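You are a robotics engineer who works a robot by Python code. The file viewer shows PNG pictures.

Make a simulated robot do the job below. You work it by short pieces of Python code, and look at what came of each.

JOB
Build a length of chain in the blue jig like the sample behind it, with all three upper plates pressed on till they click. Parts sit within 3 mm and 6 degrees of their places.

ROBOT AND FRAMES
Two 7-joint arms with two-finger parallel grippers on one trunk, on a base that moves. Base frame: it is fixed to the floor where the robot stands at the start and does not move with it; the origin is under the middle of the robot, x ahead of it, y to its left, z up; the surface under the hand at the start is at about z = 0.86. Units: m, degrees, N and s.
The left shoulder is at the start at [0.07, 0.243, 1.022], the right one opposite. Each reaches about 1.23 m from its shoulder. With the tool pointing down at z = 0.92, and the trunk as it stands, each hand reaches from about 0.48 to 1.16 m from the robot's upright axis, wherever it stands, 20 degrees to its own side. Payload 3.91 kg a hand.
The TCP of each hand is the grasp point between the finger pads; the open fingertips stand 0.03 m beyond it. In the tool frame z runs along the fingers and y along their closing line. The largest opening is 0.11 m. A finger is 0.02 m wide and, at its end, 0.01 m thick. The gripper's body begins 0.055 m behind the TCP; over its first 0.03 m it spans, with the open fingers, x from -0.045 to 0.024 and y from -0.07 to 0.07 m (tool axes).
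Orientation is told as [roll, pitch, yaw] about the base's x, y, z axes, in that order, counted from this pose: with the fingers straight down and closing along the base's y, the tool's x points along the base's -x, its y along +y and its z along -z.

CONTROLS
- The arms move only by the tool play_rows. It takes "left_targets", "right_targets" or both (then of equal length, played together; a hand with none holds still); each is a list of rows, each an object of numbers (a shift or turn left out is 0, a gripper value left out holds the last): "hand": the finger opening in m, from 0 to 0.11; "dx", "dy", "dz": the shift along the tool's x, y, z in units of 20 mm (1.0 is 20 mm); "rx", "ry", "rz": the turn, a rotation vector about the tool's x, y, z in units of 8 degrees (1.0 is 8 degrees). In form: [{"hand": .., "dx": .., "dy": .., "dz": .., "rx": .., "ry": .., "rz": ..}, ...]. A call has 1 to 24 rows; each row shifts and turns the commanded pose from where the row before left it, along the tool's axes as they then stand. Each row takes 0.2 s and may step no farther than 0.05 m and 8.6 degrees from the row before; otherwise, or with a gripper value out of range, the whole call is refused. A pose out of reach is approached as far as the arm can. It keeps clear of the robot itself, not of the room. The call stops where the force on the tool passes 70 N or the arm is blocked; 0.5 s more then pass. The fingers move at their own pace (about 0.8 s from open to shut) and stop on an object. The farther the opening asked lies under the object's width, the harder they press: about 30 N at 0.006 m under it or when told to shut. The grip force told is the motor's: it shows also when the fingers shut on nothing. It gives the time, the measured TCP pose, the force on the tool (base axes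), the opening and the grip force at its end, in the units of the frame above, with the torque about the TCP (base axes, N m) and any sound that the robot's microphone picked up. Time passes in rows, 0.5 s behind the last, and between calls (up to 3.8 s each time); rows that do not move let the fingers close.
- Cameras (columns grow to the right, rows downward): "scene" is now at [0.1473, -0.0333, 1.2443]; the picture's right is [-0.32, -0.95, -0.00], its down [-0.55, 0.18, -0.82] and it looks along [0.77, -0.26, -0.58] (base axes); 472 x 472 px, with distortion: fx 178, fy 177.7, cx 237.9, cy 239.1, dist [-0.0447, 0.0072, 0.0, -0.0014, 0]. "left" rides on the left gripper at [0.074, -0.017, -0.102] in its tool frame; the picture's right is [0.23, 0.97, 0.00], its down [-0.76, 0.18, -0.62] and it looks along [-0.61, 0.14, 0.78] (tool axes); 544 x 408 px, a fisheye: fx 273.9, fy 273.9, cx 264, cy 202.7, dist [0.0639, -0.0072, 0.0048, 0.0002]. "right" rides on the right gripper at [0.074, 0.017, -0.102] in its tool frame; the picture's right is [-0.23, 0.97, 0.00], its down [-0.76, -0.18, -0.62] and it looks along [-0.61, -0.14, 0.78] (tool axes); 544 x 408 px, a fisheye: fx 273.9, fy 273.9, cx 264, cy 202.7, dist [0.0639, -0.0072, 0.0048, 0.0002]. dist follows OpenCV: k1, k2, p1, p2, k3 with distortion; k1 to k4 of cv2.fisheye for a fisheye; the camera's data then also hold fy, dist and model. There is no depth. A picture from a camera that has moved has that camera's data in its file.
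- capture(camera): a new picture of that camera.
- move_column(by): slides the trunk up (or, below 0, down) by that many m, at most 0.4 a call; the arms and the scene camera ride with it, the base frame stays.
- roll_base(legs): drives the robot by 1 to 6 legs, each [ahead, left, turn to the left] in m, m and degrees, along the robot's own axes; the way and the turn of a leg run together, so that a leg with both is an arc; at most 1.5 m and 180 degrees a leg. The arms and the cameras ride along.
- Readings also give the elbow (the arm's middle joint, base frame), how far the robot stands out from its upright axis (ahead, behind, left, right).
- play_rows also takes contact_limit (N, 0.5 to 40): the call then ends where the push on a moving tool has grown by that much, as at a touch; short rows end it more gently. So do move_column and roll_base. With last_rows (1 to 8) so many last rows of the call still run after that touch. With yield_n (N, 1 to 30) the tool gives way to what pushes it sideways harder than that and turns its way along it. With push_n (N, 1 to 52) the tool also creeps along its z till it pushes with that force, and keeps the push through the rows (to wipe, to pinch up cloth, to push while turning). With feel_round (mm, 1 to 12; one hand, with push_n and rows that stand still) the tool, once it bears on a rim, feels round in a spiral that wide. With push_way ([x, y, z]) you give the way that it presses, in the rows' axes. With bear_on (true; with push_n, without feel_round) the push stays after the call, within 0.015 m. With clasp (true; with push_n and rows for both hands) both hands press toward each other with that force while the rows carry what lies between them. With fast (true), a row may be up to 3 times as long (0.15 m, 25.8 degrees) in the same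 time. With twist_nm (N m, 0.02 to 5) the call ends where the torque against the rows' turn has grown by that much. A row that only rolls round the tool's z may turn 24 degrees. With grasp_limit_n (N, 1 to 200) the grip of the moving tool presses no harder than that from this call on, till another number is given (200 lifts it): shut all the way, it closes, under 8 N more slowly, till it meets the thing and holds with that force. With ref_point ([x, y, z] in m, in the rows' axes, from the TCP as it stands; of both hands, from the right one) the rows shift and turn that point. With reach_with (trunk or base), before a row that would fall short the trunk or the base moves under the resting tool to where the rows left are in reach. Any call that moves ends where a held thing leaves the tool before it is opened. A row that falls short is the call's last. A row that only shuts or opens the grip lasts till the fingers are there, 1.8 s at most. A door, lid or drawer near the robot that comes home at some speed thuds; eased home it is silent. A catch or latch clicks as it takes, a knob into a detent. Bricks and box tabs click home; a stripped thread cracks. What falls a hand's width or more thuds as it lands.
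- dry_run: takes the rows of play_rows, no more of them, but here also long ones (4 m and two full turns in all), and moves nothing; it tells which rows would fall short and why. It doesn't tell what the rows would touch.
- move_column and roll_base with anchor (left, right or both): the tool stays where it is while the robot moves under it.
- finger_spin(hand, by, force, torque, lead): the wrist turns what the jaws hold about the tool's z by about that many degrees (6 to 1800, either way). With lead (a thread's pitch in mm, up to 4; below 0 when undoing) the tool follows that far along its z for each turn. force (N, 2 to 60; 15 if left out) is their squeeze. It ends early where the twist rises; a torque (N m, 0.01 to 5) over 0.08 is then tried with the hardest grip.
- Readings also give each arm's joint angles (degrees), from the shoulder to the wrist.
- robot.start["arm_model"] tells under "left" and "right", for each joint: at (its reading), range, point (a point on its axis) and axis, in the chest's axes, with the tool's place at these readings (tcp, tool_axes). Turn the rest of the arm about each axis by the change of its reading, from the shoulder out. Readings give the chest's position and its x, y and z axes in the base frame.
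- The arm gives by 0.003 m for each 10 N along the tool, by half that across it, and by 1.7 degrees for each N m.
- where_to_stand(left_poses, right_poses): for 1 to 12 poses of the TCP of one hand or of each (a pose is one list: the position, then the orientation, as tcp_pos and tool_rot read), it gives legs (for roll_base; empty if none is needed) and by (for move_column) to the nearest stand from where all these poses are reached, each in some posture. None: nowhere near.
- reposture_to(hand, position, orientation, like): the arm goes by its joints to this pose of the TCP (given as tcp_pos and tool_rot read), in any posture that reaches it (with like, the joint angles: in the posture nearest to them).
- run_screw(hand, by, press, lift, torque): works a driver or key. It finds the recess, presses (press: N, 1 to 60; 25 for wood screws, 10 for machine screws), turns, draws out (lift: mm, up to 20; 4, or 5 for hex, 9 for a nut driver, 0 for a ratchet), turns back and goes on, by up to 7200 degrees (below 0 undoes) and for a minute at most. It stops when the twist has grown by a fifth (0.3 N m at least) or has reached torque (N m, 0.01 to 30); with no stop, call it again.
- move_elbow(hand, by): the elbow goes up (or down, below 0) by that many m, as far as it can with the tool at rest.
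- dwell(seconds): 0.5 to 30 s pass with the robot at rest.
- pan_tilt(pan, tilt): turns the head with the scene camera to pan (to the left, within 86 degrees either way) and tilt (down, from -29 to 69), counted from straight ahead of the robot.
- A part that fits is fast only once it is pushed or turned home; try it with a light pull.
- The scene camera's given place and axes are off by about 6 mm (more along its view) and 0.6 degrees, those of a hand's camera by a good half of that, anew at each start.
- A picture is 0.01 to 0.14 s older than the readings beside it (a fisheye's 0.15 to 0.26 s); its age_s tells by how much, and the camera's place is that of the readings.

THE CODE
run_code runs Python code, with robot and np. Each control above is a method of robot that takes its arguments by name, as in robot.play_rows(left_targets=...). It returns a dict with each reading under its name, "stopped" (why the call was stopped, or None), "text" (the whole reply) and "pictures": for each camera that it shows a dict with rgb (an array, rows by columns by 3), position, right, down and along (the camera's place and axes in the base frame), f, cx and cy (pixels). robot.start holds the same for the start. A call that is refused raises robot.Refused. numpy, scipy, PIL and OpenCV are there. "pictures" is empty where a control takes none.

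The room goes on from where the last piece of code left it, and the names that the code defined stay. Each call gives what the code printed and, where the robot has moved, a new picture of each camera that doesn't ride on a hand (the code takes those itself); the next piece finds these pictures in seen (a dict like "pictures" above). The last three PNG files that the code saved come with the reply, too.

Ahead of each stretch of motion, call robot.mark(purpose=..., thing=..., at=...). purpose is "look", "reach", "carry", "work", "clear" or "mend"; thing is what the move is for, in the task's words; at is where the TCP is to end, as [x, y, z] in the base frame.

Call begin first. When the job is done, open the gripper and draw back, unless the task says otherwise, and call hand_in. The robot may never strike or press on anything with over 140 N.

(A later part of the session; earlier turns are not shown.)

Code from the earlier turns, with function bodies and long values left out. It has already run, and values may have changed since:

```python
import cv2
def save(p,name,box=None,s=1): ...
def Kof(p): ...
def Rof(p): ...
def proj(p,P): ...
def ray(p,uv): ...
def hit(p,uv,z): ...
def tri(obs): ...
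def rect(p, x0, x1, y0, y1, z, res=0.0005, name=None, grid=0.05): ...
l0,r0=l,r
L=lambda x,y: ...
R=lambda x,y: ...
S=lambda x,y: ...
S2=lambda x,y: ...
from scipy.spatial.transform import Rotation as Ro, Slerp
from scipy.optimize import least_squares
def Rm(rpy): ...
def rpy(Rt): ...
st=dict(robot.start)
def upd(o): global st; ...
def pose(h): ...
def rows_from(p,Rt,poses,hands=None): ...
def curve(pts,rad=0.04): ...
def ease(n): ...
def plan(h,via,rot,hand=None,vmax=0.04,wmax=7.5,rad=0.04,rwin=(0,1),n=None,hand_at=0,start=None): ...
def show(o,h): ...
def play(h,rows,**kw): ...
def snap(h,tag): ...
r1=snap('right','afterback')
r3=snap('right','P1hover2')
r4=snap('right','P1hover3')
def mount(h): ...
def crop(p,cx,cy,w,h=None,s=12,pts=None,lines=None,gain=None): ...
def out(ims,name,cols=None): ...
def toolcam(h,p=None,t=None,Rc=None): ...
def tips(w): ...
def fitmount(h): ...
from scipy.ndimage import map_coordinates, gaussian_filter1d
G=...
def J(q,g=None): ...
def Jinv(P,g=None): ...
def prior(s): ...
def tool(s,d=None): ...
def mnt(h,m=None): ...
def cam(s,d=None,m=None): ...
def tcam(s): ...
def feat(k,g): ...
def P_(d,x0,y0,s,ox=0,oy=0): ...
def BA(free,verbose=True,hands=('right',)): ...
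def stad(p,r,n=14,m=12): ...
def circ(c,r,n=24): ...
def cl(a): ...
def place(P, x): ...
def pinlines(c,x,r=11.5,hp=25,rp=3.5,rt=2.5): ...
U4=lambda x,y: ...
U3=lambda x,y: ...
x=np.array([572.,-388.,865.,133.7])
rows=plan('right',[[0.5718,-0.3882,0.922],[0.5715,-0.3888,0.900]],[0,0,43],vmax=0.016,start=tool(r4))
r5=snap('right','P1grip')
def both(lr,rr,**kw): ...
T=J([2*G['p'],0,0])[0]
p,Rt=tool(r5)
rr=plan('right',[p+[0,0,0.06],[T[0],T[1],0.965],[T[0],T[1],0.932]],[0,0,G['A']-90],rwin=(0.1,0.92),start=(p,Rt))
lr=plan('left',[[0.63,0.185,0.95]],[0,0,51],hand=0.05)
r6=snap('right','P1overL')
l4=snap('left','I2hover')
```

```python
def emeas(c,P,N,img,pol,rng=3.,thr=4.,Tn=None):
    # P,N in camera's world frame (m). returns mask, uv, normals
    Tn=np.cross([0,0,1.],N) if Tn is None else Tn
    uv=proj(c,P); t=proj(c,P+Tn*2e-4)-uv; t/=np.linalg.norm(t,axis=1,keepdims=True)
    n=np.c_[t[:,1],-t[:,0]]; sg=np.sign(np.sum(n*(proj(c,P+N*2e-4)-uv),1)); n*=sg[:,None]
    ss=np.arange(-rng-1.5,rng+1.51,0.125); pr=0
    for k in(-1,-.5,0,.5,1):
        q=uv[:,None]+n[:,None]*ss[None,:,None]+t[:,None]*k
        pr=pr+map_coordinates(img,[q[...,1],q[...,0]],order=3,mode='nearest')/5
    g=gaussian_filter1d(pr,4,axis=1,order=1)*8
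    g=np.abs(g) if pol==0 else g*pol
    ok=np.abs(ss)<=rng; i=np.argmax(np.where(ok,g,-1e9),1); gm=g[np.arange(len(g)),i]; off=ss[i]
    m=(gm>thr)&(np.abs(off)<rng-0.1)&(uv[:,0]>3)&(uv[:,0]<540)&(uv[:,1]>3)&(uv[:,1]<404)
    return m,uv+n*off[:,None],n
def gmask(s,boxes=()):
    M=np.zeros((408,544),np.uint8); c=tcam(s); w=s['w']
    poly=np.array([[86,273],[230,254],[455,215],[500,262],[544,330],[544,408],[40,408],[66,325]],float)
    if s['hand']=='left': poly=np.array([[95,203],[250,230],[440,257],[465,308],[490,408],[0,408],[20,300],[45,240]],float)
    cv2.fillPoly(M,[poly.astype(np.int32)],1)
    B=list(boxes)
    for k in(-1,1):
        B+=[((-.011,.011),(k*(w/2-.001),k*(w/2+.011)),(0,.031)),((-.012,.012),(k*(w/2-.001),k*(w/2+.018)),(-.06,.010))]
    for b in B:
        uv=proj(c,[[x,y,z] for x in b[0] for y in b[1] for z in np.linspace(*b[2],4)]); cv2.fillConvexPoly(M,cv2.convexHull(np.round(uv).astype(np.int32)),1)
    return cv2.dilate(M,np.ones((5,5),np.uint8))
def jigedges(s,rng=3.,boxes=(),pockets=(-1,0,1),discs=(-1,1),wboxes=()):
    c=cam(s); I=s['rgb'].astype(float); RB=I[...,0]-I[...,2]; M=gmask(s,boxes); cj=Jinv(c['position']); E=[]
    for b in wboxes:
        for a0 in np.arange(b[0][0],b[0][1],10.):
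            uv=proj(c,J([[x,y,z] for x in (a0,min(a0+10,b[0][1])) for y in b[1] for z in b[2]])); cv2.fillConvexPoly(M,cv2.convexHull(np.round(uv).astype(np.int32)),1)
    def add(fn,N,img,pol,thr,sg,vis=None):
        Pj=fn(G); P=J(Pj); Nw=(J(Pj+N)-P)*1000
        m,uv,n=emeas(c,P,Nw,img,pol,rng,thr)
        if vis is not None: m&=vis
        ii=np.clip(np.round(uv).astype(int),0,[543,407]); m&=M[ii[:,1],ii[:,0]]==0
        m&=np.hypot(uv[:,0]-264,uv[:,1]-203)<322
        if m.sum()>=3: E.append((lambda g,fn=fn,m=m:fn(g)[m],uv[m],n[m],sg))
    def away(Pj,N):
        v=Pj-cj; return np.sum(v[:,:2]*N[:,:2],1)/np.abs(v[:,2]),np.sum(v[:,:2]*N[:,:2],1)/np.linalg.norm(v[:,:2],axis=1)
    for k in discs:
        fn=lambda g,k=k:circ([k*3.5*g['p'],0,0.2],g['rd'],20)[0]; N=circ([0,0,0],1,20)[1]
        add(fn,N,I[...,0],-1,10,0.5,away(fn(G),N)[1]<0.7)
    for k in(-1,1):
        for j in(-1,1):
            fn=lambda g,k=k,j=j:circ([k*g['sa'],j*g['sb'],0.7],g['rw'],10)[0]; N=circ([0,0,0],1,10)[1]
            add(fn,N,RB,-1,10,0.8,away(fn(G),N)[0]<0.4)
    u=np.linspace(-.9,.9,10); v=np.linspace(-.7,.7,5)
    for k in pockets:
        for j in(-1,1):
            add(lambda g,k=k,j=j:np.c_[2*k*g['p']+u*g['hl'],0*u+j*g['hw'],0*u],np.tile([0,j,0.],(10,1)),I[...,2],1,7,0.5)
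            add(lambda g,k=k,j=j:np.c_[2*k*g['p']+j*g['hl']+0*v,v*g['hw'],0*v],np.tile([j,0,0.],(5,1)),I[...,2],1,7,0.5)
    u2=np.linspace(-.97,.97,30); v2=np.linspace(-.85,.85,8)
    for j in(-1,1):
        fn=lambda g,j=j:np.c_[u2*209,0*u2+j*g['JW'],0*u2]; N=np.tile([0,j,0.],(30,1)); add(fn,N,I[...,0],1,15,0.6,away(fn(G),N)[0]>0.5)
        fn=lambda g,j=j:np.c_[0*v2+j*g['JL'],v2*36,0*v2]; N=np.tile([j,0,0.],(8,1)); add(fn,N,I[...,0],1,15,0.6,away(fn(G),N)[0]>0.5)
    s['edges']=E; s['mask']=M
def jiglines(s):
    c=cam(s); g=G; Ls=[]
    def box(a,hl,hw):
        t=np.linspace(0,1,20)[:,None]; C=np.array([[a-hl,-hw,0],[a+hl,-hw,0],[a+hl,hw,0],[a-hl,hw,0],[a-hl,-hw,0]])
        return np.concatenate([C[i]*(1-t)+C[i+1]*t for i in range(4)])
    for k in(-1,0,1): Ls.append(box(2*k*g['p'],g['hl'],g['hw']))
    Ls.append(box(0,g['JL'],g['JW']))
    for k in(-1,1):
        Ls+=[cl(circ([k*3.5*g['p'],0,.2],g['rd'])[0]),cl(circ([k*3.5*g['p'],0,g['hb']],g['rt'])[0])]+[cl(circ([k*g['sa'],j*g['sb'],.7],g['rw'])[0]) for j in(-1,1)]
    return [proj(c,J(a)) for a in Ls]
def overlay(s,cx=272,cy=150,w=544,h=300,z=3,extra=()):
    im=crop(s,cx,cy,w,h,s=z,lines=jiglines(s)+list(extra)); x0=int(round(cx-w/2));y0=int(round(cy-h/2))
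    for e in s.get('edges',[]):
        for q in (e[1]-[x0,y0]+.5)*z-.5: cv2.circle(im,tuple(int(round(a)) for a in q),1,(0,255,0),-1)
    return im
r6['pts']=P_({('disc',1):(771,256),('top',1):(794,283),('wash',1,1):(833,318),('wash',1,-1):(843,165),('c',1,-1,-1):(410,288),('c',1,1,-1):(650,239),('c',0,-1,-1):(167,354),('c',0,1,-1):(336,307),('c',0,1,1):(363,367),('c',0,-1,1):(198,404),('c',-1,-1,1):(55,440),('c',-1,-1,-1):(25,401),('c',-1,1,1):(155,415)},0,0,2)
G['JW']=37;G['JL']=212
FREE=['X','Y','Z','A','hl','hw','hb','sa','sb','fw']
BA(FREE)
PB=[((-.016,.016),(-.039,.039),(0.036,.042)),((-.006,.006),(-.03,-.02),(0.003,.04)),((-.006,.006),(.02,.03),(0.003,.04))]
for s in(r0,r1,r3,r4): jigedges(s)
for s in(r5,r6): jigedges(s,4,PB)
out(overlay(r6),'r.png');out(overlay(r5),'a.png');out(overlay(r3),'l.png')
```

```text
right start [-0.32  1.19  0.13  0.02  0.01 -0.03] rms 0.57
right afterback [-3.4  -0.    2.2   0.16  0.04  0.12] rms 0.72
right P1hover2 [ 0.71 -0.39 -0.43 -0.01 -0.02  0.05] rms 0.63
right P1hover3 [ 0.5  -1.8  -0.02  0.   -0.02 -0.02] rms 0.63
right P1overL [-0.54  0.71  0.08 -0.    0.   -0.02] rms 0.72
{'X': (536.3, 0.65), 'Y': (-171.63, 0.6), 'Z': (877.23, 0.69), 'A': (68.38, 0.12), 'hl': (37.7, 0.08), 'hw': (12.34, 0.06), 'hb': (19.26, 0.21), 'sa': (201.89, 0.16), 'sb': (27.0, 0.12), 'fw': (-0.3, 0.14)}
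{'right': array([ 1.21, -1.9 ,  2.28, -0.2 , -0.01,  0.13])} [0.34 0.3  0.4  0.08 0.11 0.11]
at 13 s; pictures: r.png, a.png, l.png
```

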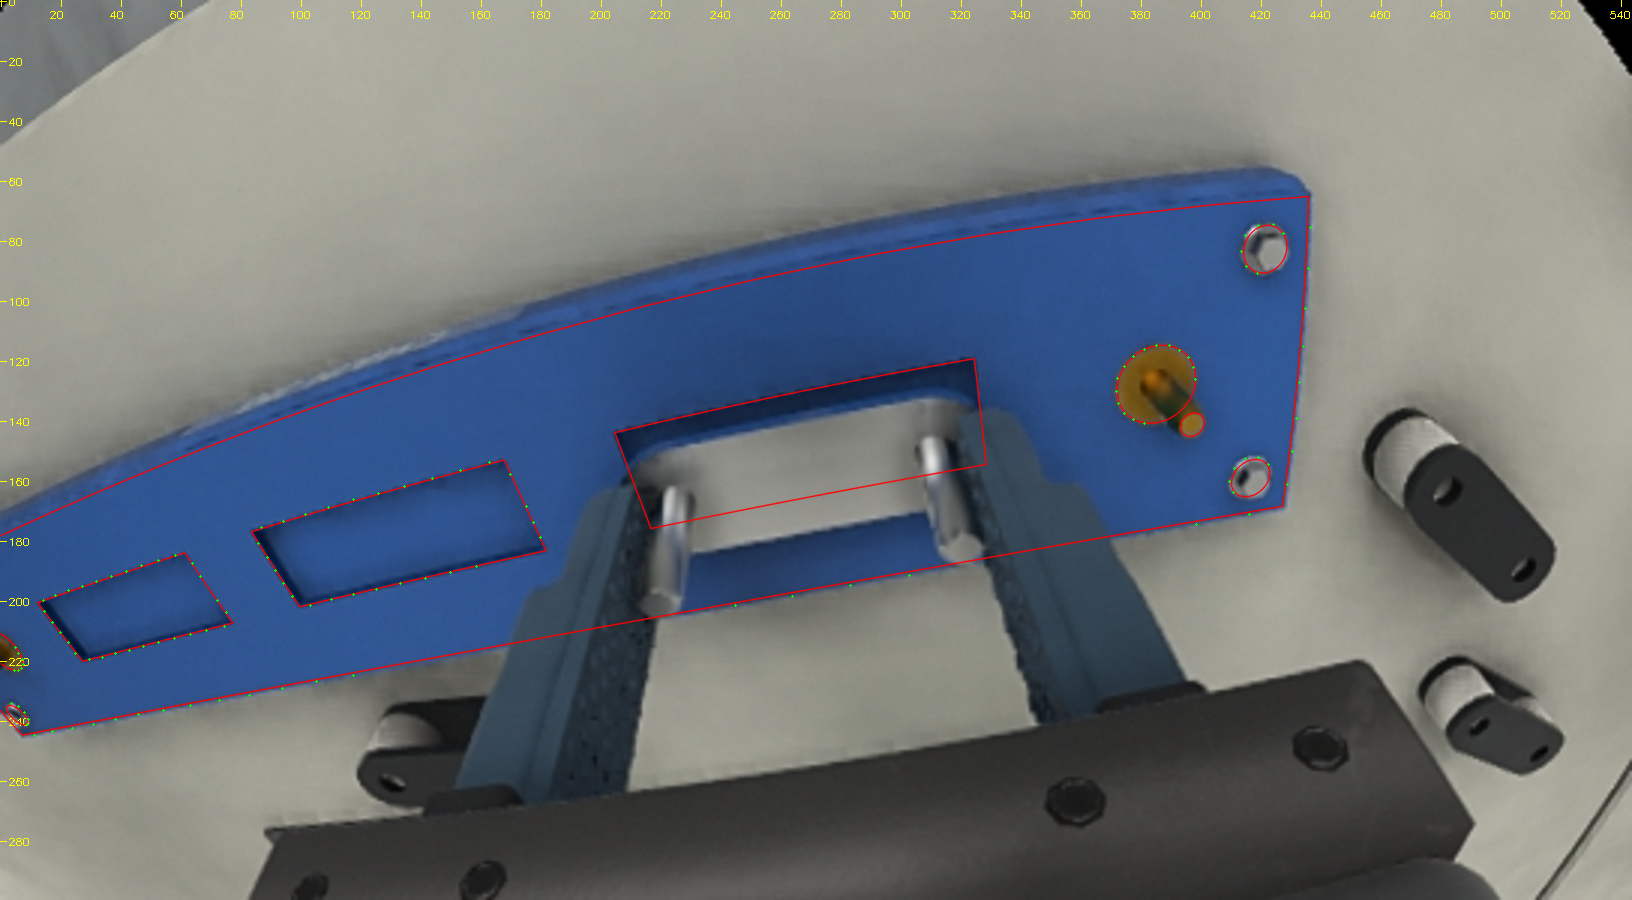

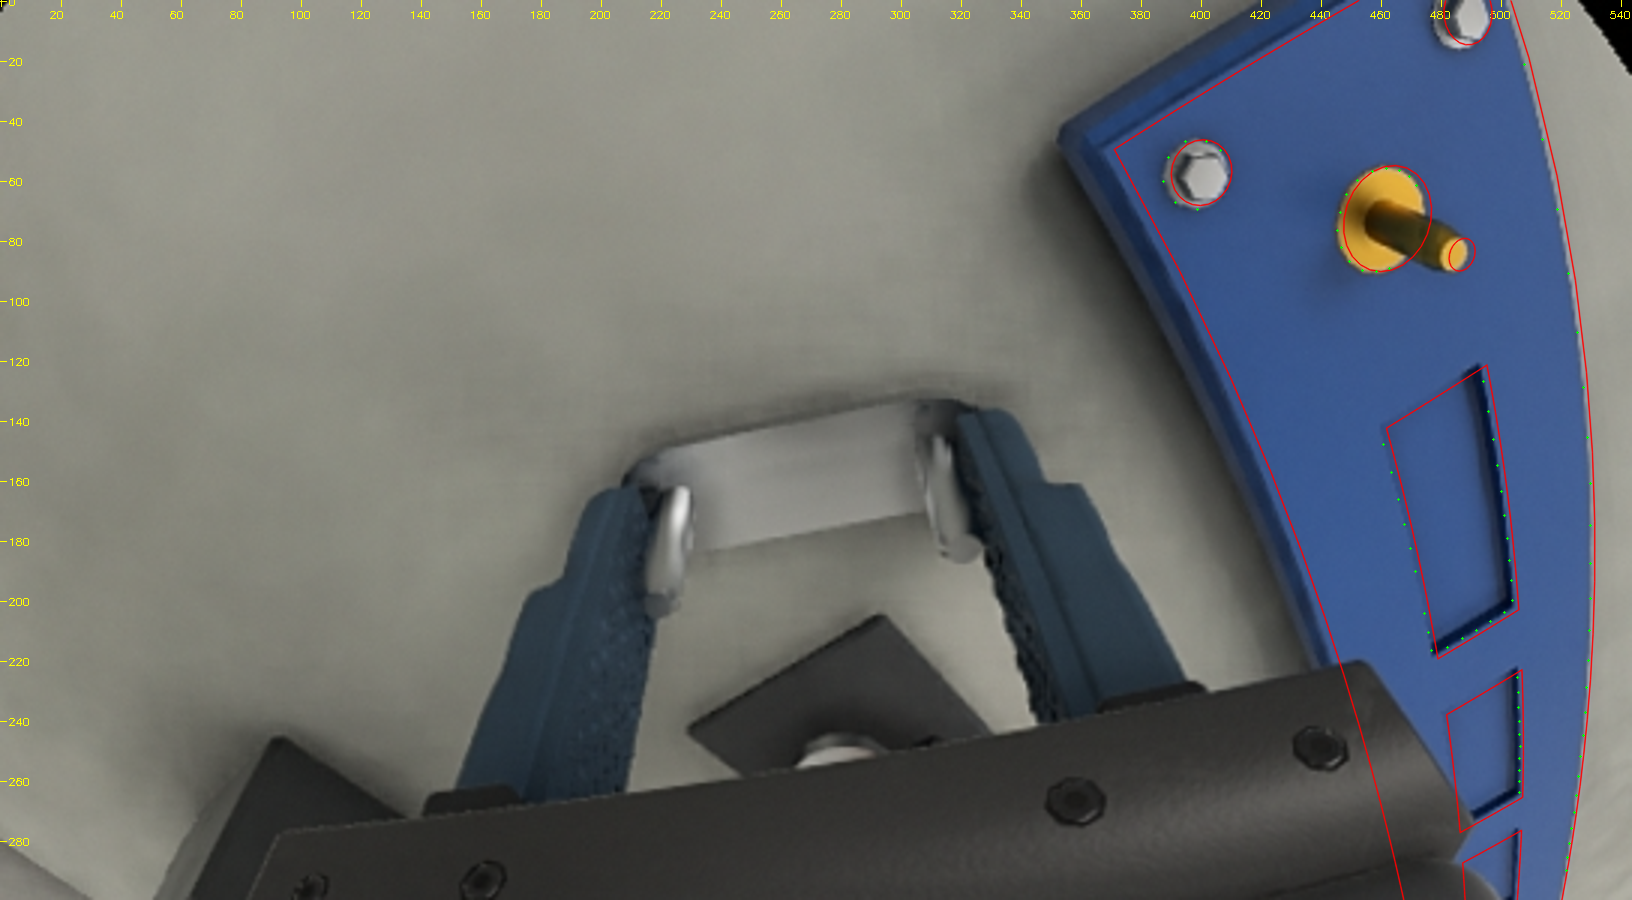

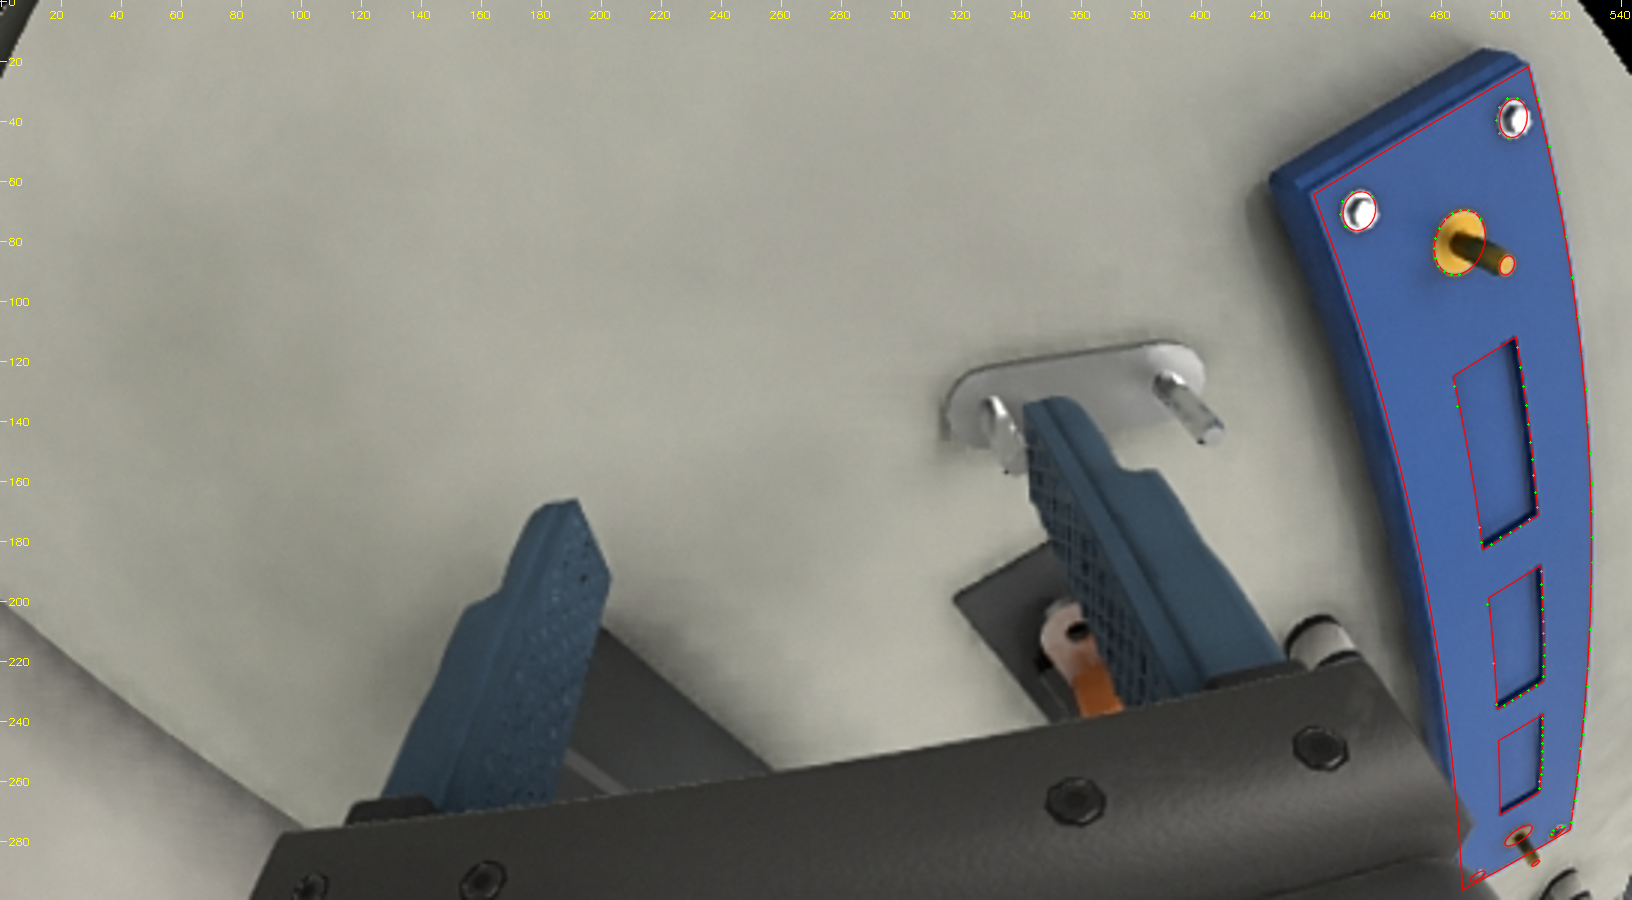

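```python
FREE=['X','Y','Z','A','hl','hw','hb','sa','sb','fw','rd','rw','JL','JW']
PB=[((-.013,.013),(-.037,.037),(0.036,.040)),((-.006,.006),(-.03,-.02),(0.003,.04)),((-.006,.006),(.02,.03),(0.003,.04))]
BA(FREE,False)
for s in(r0,r1,r3,r4): jigedges(s,2)
for s in(r5,r6): jigedges(s,2,PB)
BA(FREE)
for s in(r4,r5,r6): print(tool(s)[0],rpy(tool(s)[1]))
def fitmodel(cams,parts,x0,sig,rngs=(4,2.5,1.5),xf=None,verbose=True):
    # parts: list of (fn(x)->(P,N) local mm, channel fn, pol, thr, vis fn or None); pose = x[:4]
    x=np.array(x0,float); x0=x.copy(); sig=np.array(sig,float); xf=xf or place
    for rng in rngs:
        E=[]
        for ci,c in enumerate(cams):
            I=c['rgb'].astype(float)
            for fn,ch,pol,thr,vis in parts:
                P,N=fn(x); W=xf(P,x); Nw=(xf(P+N,x)-W)*1000
                m,uv,n=emeas(c,W,Nw,ch(I),pol,rng,thr)
                if vis is not None: m&=vis(W,Nw,c)
                if 'mask' in c and c['mask'] is not None:
                    ii=np.clip(np.round(uv).astype(int),0,[543,407]); m&=c['mask'][ii[:,1],ii[:,0]]==0
                if m.any(): E.append((ci,fn,m,uv[m],n[m]))
        def res(x): return np.concatenate([np.sum((proj(cams[ci],xf(fn(x)[0][m],x))-uv)*n,1)/0.4 for ci,fn,m,uv,n in E]+[(x-x0)/sig])
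        so=least_squares(res,x,loss='soft_l1',f_scale=1.5); x=so.x
    sd=np.sqrt(np.diag(np.linalg.pinv(so.jac.T@so.jac)))
    if verbose: print('fit',np.round(x,2),'sd',np.round(sd,2),'n',len(so.fun),'med',np.round(np.median(np.abs(so.fun))*0.4,2))
    return x,E
def fitview(c,ci,parts,x,E,z=7,xf=None,pad=12,gain=None,extra=()):
    xf=xf or place; Ls=[cl(proj(c,xf(fn(x)[0],x))) for fn,*_ in parts]; A=np.concatenate(Ls); lo,hi=A.min(0)-pad,A.max(0)+pad
    w,h=[int(a) for a in hi-lo]; cx,cy=(lo+hi)/2
    im=crop(c,cx,cy,w,h,s=z,lines=Ls+list(extra),gain=gain); x0=int(round(cx-w/2));y0=int(round(cy-h/2))
    for e in E:
        if e[0]==ci:
            for q in (e[3]-[x0,y0]+.5)*z-.5: cv2.circle(im,tuple(int(round(a)) for a in q),2,(0,255,0),-1)
    return im
RED=lambda I:I[...,0]; LUM=lambda I:I.mean(2); PP=50.8
pinparts=[(lambda x:stad(PP,x[4]),RED,-1,8,None)]+[(lambda x,k=k:circ([k*PP/2,0,-x[5]],x[6],16),LUM,0,5,None) for k in(-1,1)]
c=tcam(r6); c['mask']=None
print(hit(c,[(219.3,201.3),(319.8,182.6)],0.006),hit(c,[(219.3,201.3),(319.8,182.6)],0.005))
x,E=fitmodel([c],pinparts,[0,0,37,90,11.5,31,3.1],[5,.5,3,5,1,3,1],rngs=(3,2,1.2))
out(fitview(c,0,pinparts,x,E,9),'a.png')
```

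```text
{'X': (536.38, 0.6), 'Y': (-171.34, 0.52), 'Z': (876.73, 0.64), 'A': (68.39, 0.12), 'hl': (37.77, 0.07), 'hw': (12.51, 0.04), 'hb': (19.34, 0.2), 'sa': (202.02, 0.1), 'sb': (26.98, 0.09), 'fw': (-0.31, 0.14), 'rd': (8.93, 0.05), 'rw': (5.35, 0.07), 'JL': (212.89, 0.2), 'JW': (37.9, 0.09)}
{'right': array([ 1.04, -2.  ,  2.13, -0.24,  0.08,  0.12])} [0.29 0.27 0.38 0.06 0.08 0.11]
right start [-0.27  1.22 -0.29 -0.    0.02 -0.15] rms 0.55
right afterback [-3.01 -0.12  1.54  0.18  0.03  0.14] rms 0.54
right P1hover2 [ 0.98 -0.39 -0.58 -0.   -0.02  0.06] rms 0.45
right P1hover3 [ 0.67 -1.73 -0.21  0.   -0.02  0.01] rms 0.39
right P1grip [-0.45 -0.27  1.43  0.01  0.03  0.02] rms 0.3
right P1overL [-0.51  1.04 -0.24 -0.01  0.   -0.01] rms 0.47
{'X': (536.35, 0.6), 'Y': (-171.34, 0.52), 'Z': (876.75, 0.64), 'A': (68.39, 0.12), 'hl': (37.77, 0.07), 'hw': (12.51, 0.04), 'hb': (19.34, 0.2), 'sa': (202.03, 0.1), 'sb': (26.97, 0.08), 'fw': (-0.31, 0.14), 'rd': (8.94, 0.05), 'rw': (5.36, 0.07), 'JL': (212.87, 0.2), 'JW': (37.9, 0.09)}
{'right': array([ 0.99, -2.03,  2.1 , -0.25,  0.1 ,  0.12])} [0.29 0.27 0.38 0.06 0.08 0.11]
[ 0.5744 -0.3839  0.935 ] [-0.0392  0.0645 43.6766]
[ 0.5697 -0.3887  0.9006] [-0.042  -0.3517 43.18  ]
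[ 0.5717 -0.0753  0.9318] [ -0.1293   0.2453 -21.0232]
[[-0.0009 -0.0251  0.006 ]
 [-0.0012  0.0246  0.006 ]] [[-0.0002 -0.0248  0.005 ]
 [-0.0005  0.0245  0.005 ]]
fit [-2.13 -0.26 39.82 90.51 12.2  32.61  2.94] sd [0.27 0.08 0.49 0.13 0.07 0.2  0.07] n 65 med 0.19
at 13 s; pictures: a.png
```

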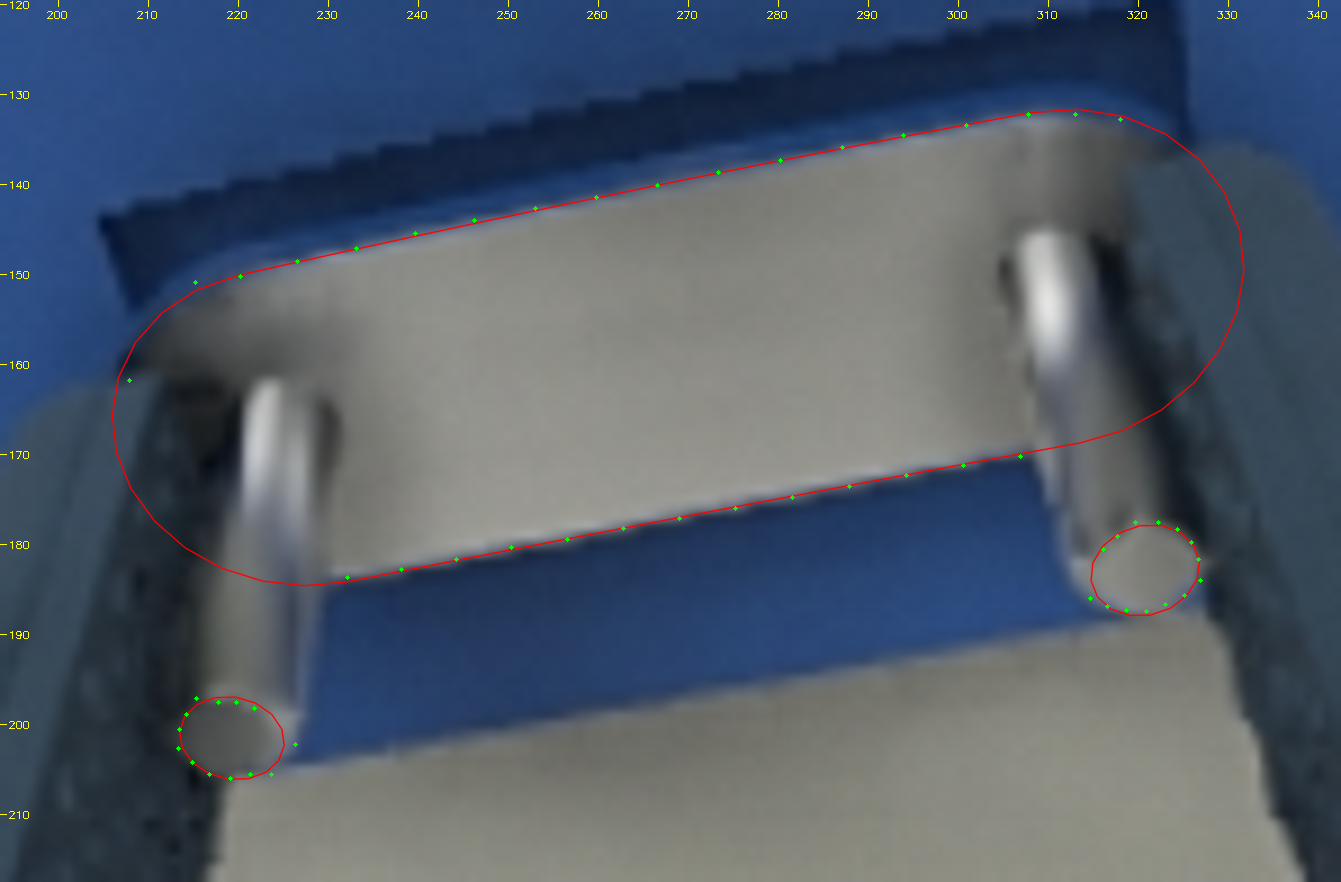

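```python
BG=lambda I:I[...,2]-I[...,1]
def far(W,N,c): return np.sum((W-c['position'])[:,:2]*N[:,:2],1)>0
def near(W,N,c): return ~far(W,N,c)
wp=[(lambda x:stad(PP,x[4]),BG,-1,1.0,far),(lambda x:stad(PP,x[4]),LUM,-1,5,near)]+[(lambda x,k=k:circ([k*PP/2,0,x[5]],x[6],16),BG,-1,1,far) for k in(-1,1)]
cs=[cam(s) for s in(r3,r4)]
for c,s in zip(cs,(r3,r4)): c['mask']=gmask(s)
xw,E=fitmodel(cs,wp,[572,-388.5,862,133.3,12,32.5,3],[5,5,5,5,.5,.3,.2],rngs=(3,2,1.5))
out([fitview(c,i,wp,xw,E,8) for i,c in enumerate(cs)],'a.png',1)
p,Rt=tool(r5); print(Rt.T@(xw[:3]/1000-p))
U5=lambda x,y:(cam(r5),((x+.5)/7-.5+178,(y+.5)/7-.5+105))
print('tray',tri([U4(707,533),U5(812,694)]))
print('tray',tri([U4(358,766),U3(125,897),(cam(r5),(228.3,243.5))]))
print('pin top',tri([U4(815,360),U3(514,654),(cam(r5),(320.7,182.7))]))
```

```text
fit [ 572.43 -388.57  860.01  132.43   11.97   31.75    3.24] sd [0.09 0.11 0.28 0.14 0.05 0.36 0.14] n 112 med 0.26
[-0.0018 -0.0018  0.0406]
tray (array([ 0.5912, -0.3563,  0.8619]), [array([-0.1,  0. ]), array([ 0.1, -0. ])])
tray (array([ 0.6474, -0.3769,  0.8607]), [array([-0.4,  0.1]), array([0.3, 0.4]), array([ 0.1, -0.7])])
pin top (array([ 0.5553, -0.3689,  0.8916]), [array([1.4, 0.3]), array([0.4, 0.1]), array([-2.2, -0.5])])
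at 13 s; pictures: a.png
```

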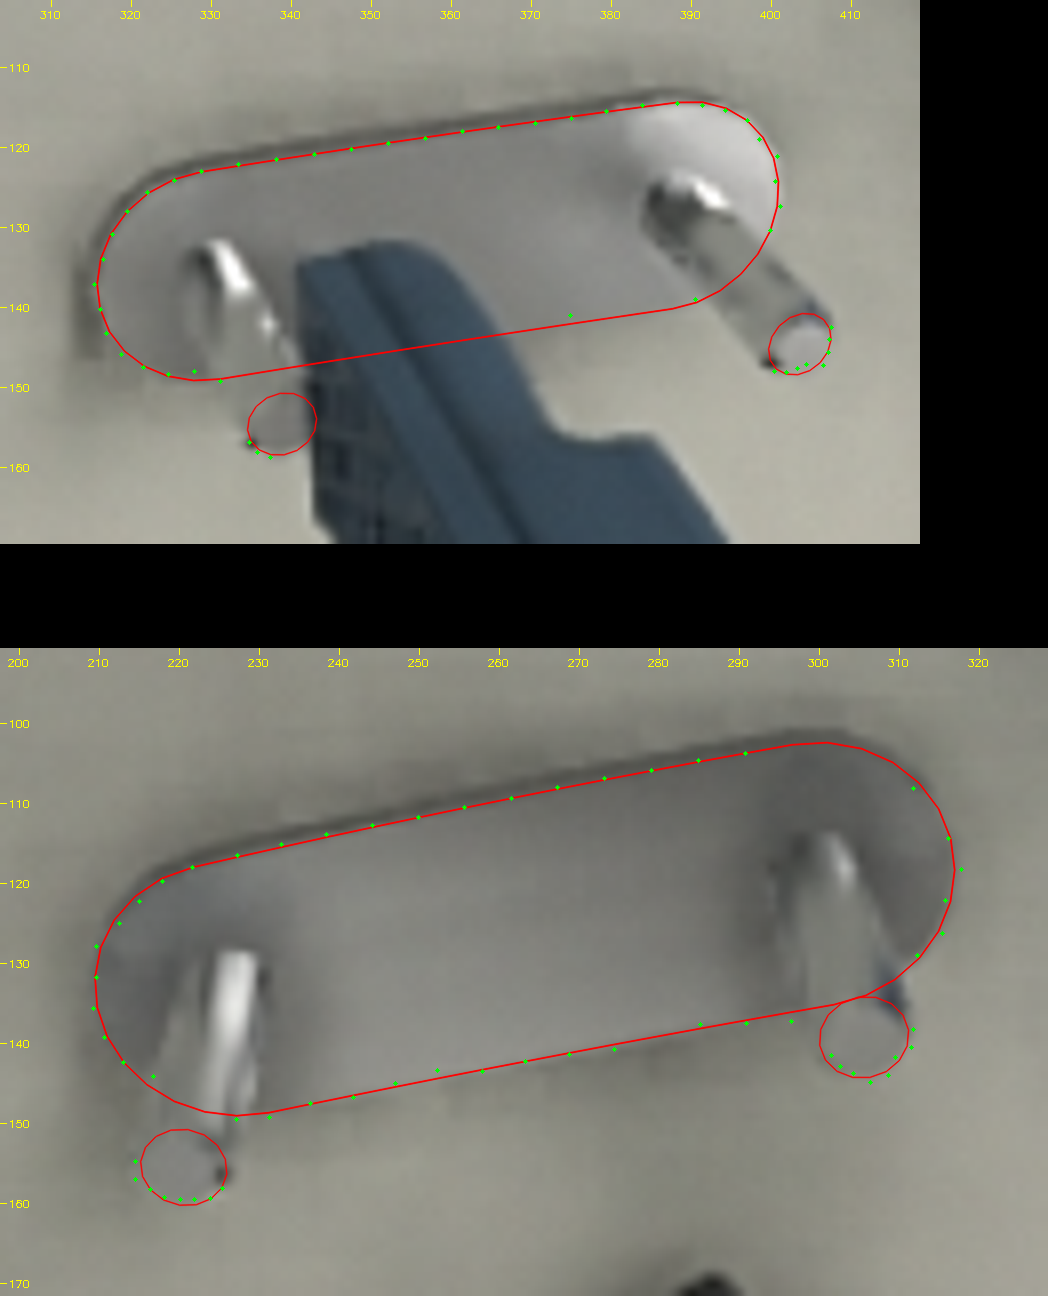

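```python
def locate(s,boxes=(),rngs=(5,2.5,1.5),**kw):
    prior(s)
    for rng in rngs:
        jigedges(s,rng,boxes,**kw)
        def res(d):
            c=cam(s,d); r=[np.sum((proj(c,J(fn(G)))-uv)*nn,1)/sg for fn,uv,nn,sg in s['edges']]
            return np.concatenate(r+[d[:3]/1.0,d[3:]/0.08])
        so=least_squares(res,s['d'],loss='soft_l1',f_scale=1.); s['d']=so.x
    sd=np.sqrt(np.diag(np.linalg.pinv(so.jac.T@so.jac)))
    p,Rt=tool(s); print('loc',s['tag'],np.round(s['d'],2),'sd',np.round(sd[:3],2),'n',len(so.fun),'med',np.round(np.median(np.abs(so.fun)),2),'tcp jig',np.round(Jinv(p),2),np.round(rpy(Rt),2))
def partpose(s,xin):
    p,Rt=tool(s); P=Jinv(p+Rt@(np.array(xin[:3])/1000)); d=Rt@[np.cos(np.radians(xin[3])),np.sin(np.radians(xin[3])),0]
    return P,(np.degrees(np.arctan2(d[1],d[0]))-G['A']+90)%180-90
def goal(s,xin,tgt,ang=0,level=True):
    P,a=partpose(s,xin); print('part in jig',np.round(P,2),'ang',round(a,2),'err',np.round(P-tgt,2),round(a-ang,2))
    e=rpy(tool(s)[1]); Q=Rm([0,0,e[2]-a+ang] if level else [e[0],e[1],e[2]-a+ang])
    return J(tgt)[0]-Q@(np.array(xin[:3])/1000),Q
xin=np.array([-2.15,-0.26,39.9,90.55])
q,Q=goal(r6,xin,[2*PP,0,5.5])
o=play('right',plan('right',[q],Q,vmax=0.006,start=tool(r6))+[{'dx':0.}])
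r7=snap('right','P1near'); locate(r7,PB); goal(r7,xin,[2*PP,0,5.5])
out(overlay(r7,268,160,180,120,7),'a.png')
```

```text
part in jig [101.96  -0.48  15.12] ang 0.04 err [ 0.36 -0.48  9.62] 0.04
right t 13.3 stop None pos [0.5731, -0.0767, 0.9233] rot [-0.1, -0.3, -21.7] F [0.6, 0.4, -0.5] M [0.02, -0.01, 0.0] w 0.0582 g 15.0 q [-54.1, 146.3, 59.1, 117.8, 112.4, -69.5, 93.6]
loc P1near [-0.52  0.5   0.94  0.01  0.    0.06] sd [0.13 0.13 0.14] n 133 med 0.25 tcp jig [102.03  -1.42  47.66] [ -0.12  -0.24 -21.54]
part in jig [101.68   0.9    7.77] ang -0.47 err [0.08 0.9  2.27] -0.47
at 13 s; pictures: scene, a.png
```

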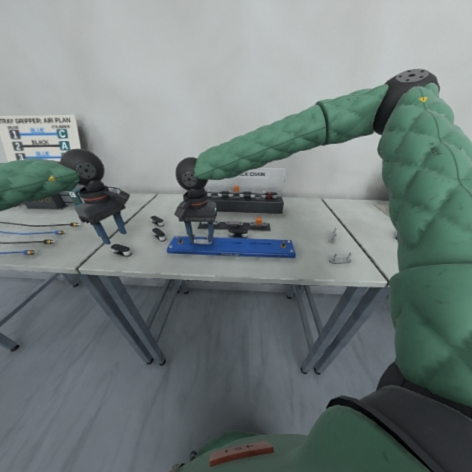

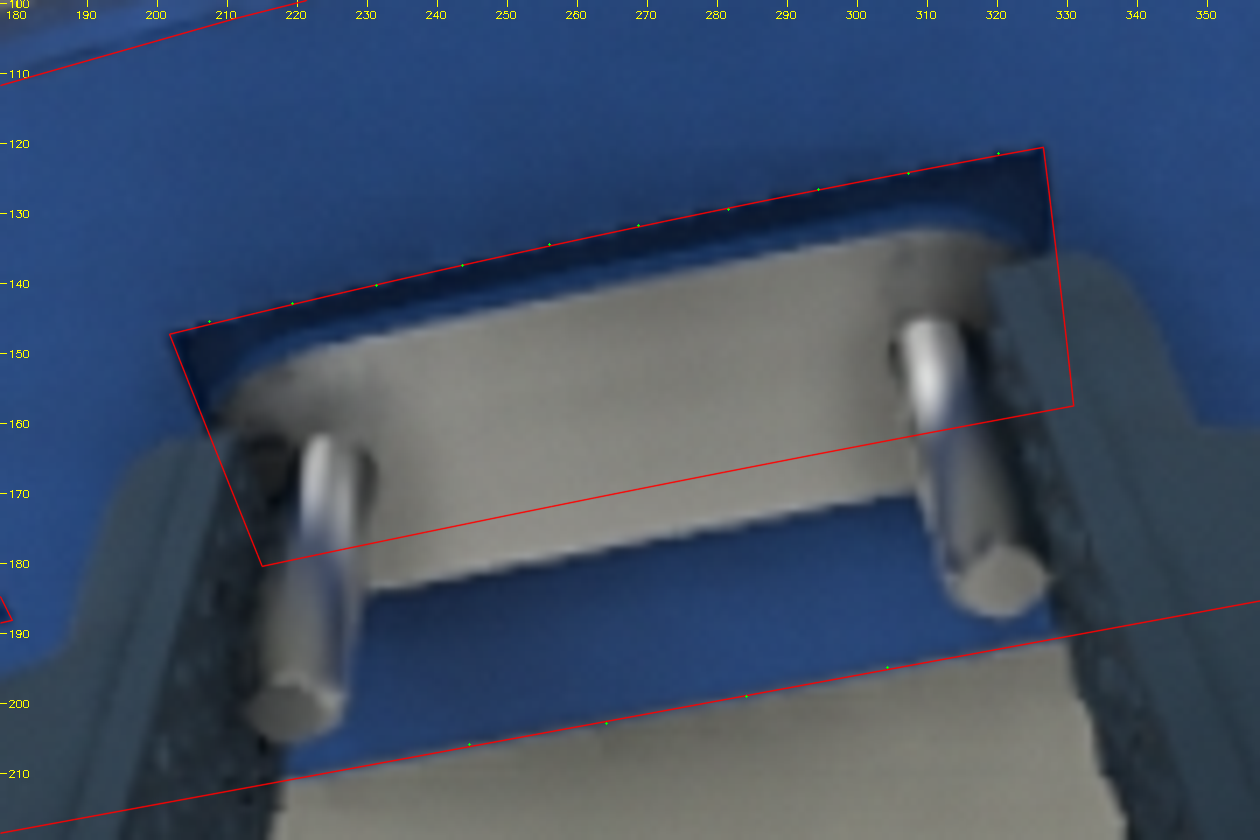

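```python
print(st['text'])
r8=snap('right','P1near2'); print(r8['position'],r7['position'],r8['age_s']); locate(r8,PB); goal(r8,xin,[2*PP,0,5.5])
```

```text
clock: 13.3
left_tcp_pos: [0.6295, 0.1871, 0.9512]
left_tool_rot: [0.1, 0.0, 50.9]
left_wrist_force: [-0.2, -0.5, 0.7]
left_moment: [-0.04, 0.0, -0.03]
left_grip_width: 0.0499
left_grip_force: 0.2
left_joint angles: [102.2, 48.0, -90.8, 112.2, -79.8, 94.4, -64.6]
left_elbow: [0.3718, 0.6216, 1.1033]
right_tcp_pos: [0.5731, -0.0767, 0.9233]
right_tool_rot: [-0.1, -0.3, -21.7]
right_wrist_force: [0.6, 0.4, -0.5]
right_moment: [0.02, -0.01, 0.0]
right_grip_width: 0.0582
right_grip_force: 15.0
right_joint angles: [-54.1, 146.3, 59.1, 117.8, 112.4, -69.5, 93.6]
right_elbow: [0.3835, -0.5133, 1.2819]
right joints allow a turn about the tool's z of: [80.0, -260.0]
trunk travel left (down, up): [-0.467, 0.473]
robot x, y, heading: [-0.0784, -0.0014, -0.0]
stands out: [0.767, 0.27, 0.7, 0.608]
chest position: [-0.0694, 0.0003, 1.0214]
chest axes: [[1.0, -0.0003, -0.0096], [0.0002, 1.0, -0.001], [0.0096, 0.001, 1.0]]
head pan, tilt: [-18.6, 34.8]
[ 0.5103 -0.0328  1.0253] [ 0.5103 -0.0328  1.0253] 0.165
loc P1near2 [-0.48  0.53  0.88 -0.    0.01  0.06] sd [0.13 0.13 0.14] n 133 med 0.24 tcp jig [102.08  -1.39  47.61] [ -0.13  -0.23 -21.54]
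part in jig [101.72   0.92   7.72] ang -0.48 err [0.12 0.92 2.22] -0.48
at 13 s; pictures: none, as the robot has not moved
```

```python
cmd={'right':tool(r8),'left':tool(snap('left','I2hover2'))}
def integ(h,rows):
    p,Rt=cmd[h]
    for r in rows:
        p=p+Rt@np.array([r.get(k,0) for k in('dx','dy','dz')])*0.02; Rt=Rt@Ro.from_rotvec([r.get(k,0)*8 for k in('rx','ry','rz')],degrees=True).as_matrix()
    cmd[h]=(p,Rt)
def play(h,rows,**kw):
    o=upd(robot.play_rows(**{h+'_targets':rows},**kw)); integ(h,rows); print(len(rows),'rows',end=' '); show(o,h); extra(o); return o
KNOWN=('clock','left_','right_','trunk','robot x','stands','chest','head pan','right joints','left joints')
def extra(o):
    for ln in o['text'].split('\n'):
        if not ln.startswith(KNOWN): print('  >>',ln)
def both(lr,rr,**kw):
    n=max(len(lr),len(rr)); lr=lr+[{'dx':0.}]*(n-len(lr)); rr=rr+[{'dx':0.}]*(n-len(rr))
    d=robot.dry_run(left_targets=lr,right_targets=rr)['text']; print(n,d)
    assert 'every row' in d
    o=upd(robot.play_rows(left_targets=lr,right_targets=rr,**kw)); integ('left',lr); integ('right',rr); show(o,'left'); show(o,'right'); extra(o); return o
def lag(s):
    p,Rt=tool(s); c,C=cmd[s['hand']]; print('actual-cmd (jig)',np.round(Jinv(p)-Jinv(c),2),np.round(rpy(Rt)-rpy(C),2))
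q,Q=goal(r8,xin,[2*PP,0,6.0]); p,Rt=tool(r8)
rows=rows_from(p,Rt,[(q+[0,0,-d/1000],Q) for d in(0,1.5,3,4.5,6,7,8)])
o=play('right',rows,contact_limit=5)
r9=snap('right','P1in'); locate(r9,PB); goal(r9,xin,[2*PP,0,0]); lag(r9)
out([overlay(r9,268,160,180,100,7),crop(r9,268,160,180,100,s=7)],'a.png',1)
```

```text
part in jig [101.72   0.92   7.72] ang -0.48 err [0.12 0.92 1.72] -0.48
7 rows right t 14.8 stop stopped in row 5 (right hand): the force on the tool changed by as much as was asked; the commanded pose now lies on the row's line, as far along as the tool got pos [0.5716, -0.0779, 0.9187] rot [-0.1, -0.4, -20.9] F [2.4, -0.9, -1.1] M [-0.01, -0.09, 0.05] w 0.0582 g 14.4 q [-54.3, 146.5, 58.8, 118.0, 111.8, -69.1, 93.3]
  >> stopped in row 5 (right hand): the force on the tool changed by as much as was asked; the commanded pose now lies on the row's line, as far along as the tool got
loc P1in [-0.06  1.52 -0.25  0.02  0.01  0.05] sd [0.13 0.12 0.13] n 117 med 0.21 tcp jig [101.59  -2.2   40.8 ] [ -0.18  -0.34 -20.93]
part in jig [101.23   0.19   0.92] ang 0.14 err [-0.37  0.19  0.92] 0.14
actual-cmd (jig) [-0.25 -0.04  2.9 ] [-0.18 -0.34  0.14]
at 15 s; pictures: scene, a.png
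```

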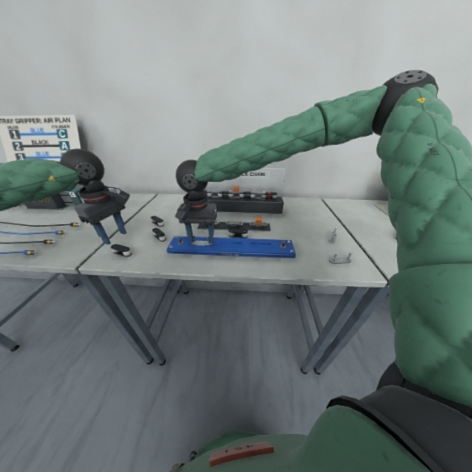

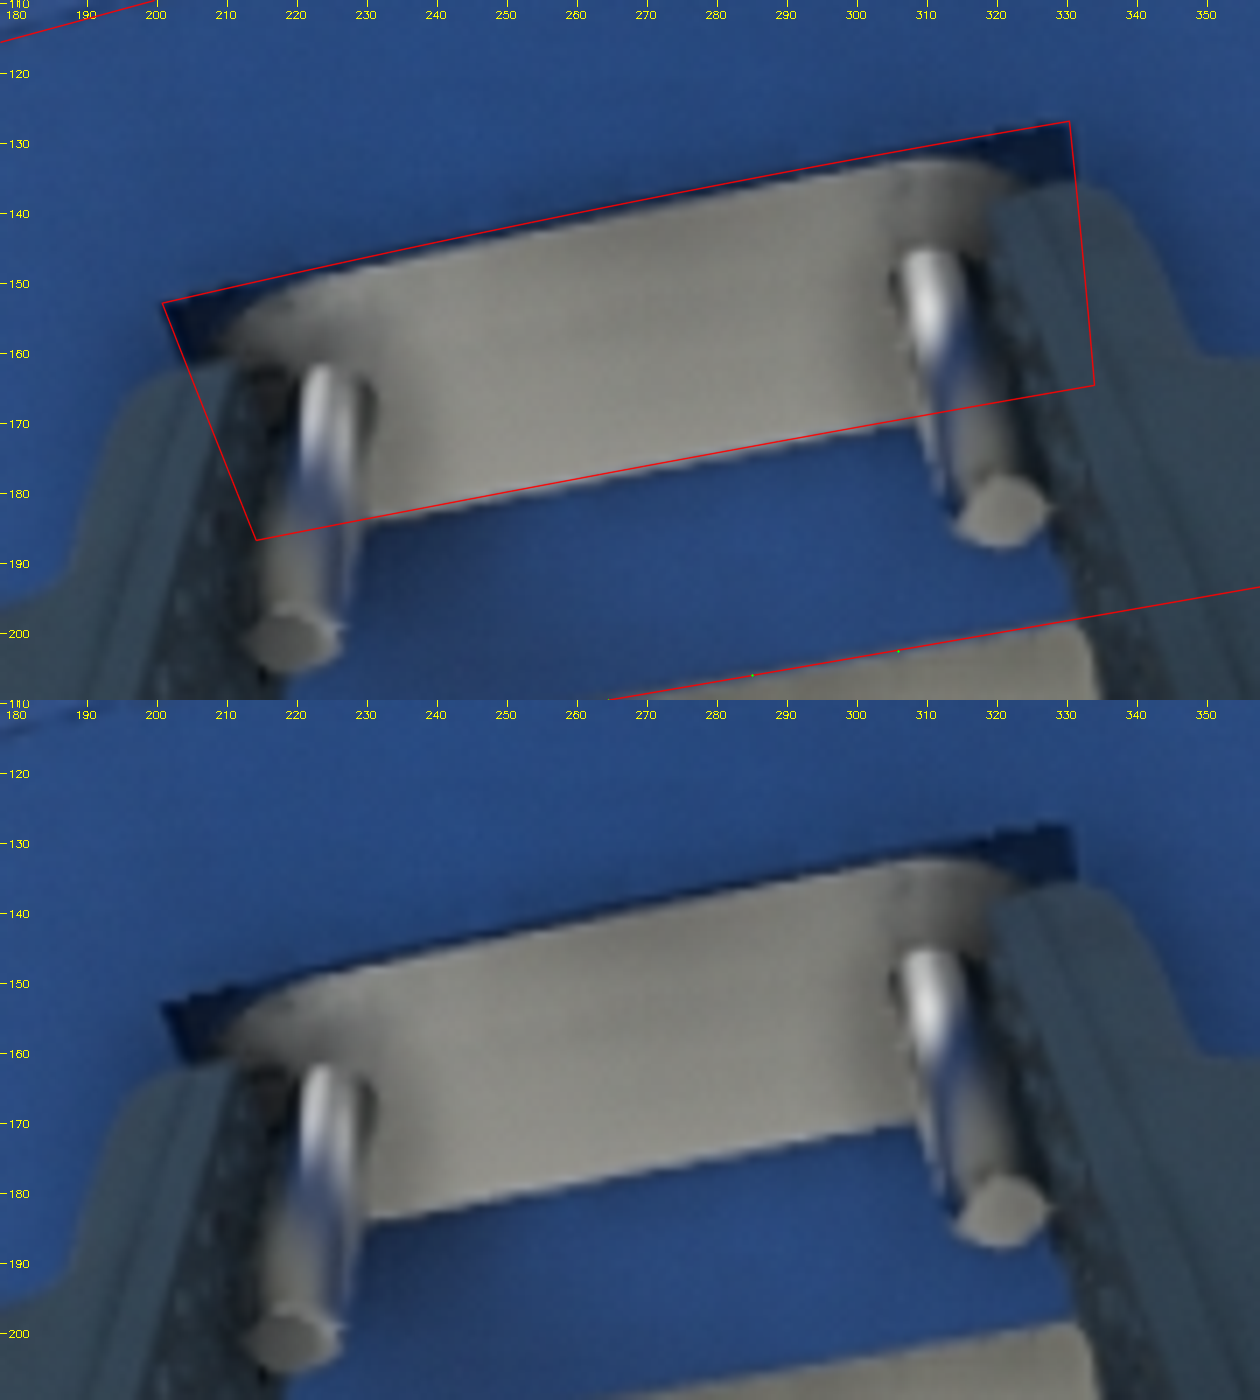

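```python
cmd['right']=tool(r9)
o=play('right',[{'dx':-0.3/20,'dz':0.7/20}]+[{'dz':0.8/20}]*5,contact_limit=6)
r10=snap('right','P1in2'); locate(r10,PB); goal(r10,xin,[2*PP,0,0]); lag(r10)
out([overlay(r10,268,160,180,100,7),crop(r10,268,160,180,100,s=7)],'a.png',1)
```

```text
6 rows right t 16.7 stop stopped in row 6 (right hand): the force on the tool changed by as much as was asked; the commanded pose now lies on the row's line, as far along as the tool got pos [0.5727, -0.0766, 0.917] rot [0.1, -0.1, -21.0] F [2.1, -1.7, 1.0] M [0.0, -0.08, -0.01] w 0.0582 g 14.9 q [-54.5, 146.3, 58.7, 118.0, 111.8, -68.7, 93.1]
  >> stopped in row 6 (right hand): the force on the tool changed by as much as was asked; the commanded pose now lies on the row's line, as far along as the tool got
loc P1in2 [-0.3   0.66 -0.47 -0.03  0.01  0.09] sd [0.15 0.14 0.15] n 112 med 0.22 tcp jig [101.49  -1.99  38.93] [  0.07  -0.1  -20.85]
part in jig [101.31   0.23  -0.97] ang 0.21 err [-0.29  0.23 -0.97] 0.21
actual-cmd (jig) [-0.09 -0.12  2.82] [0.25 0.24 0.07]
at 17 s; pictures: scene, a.png
```

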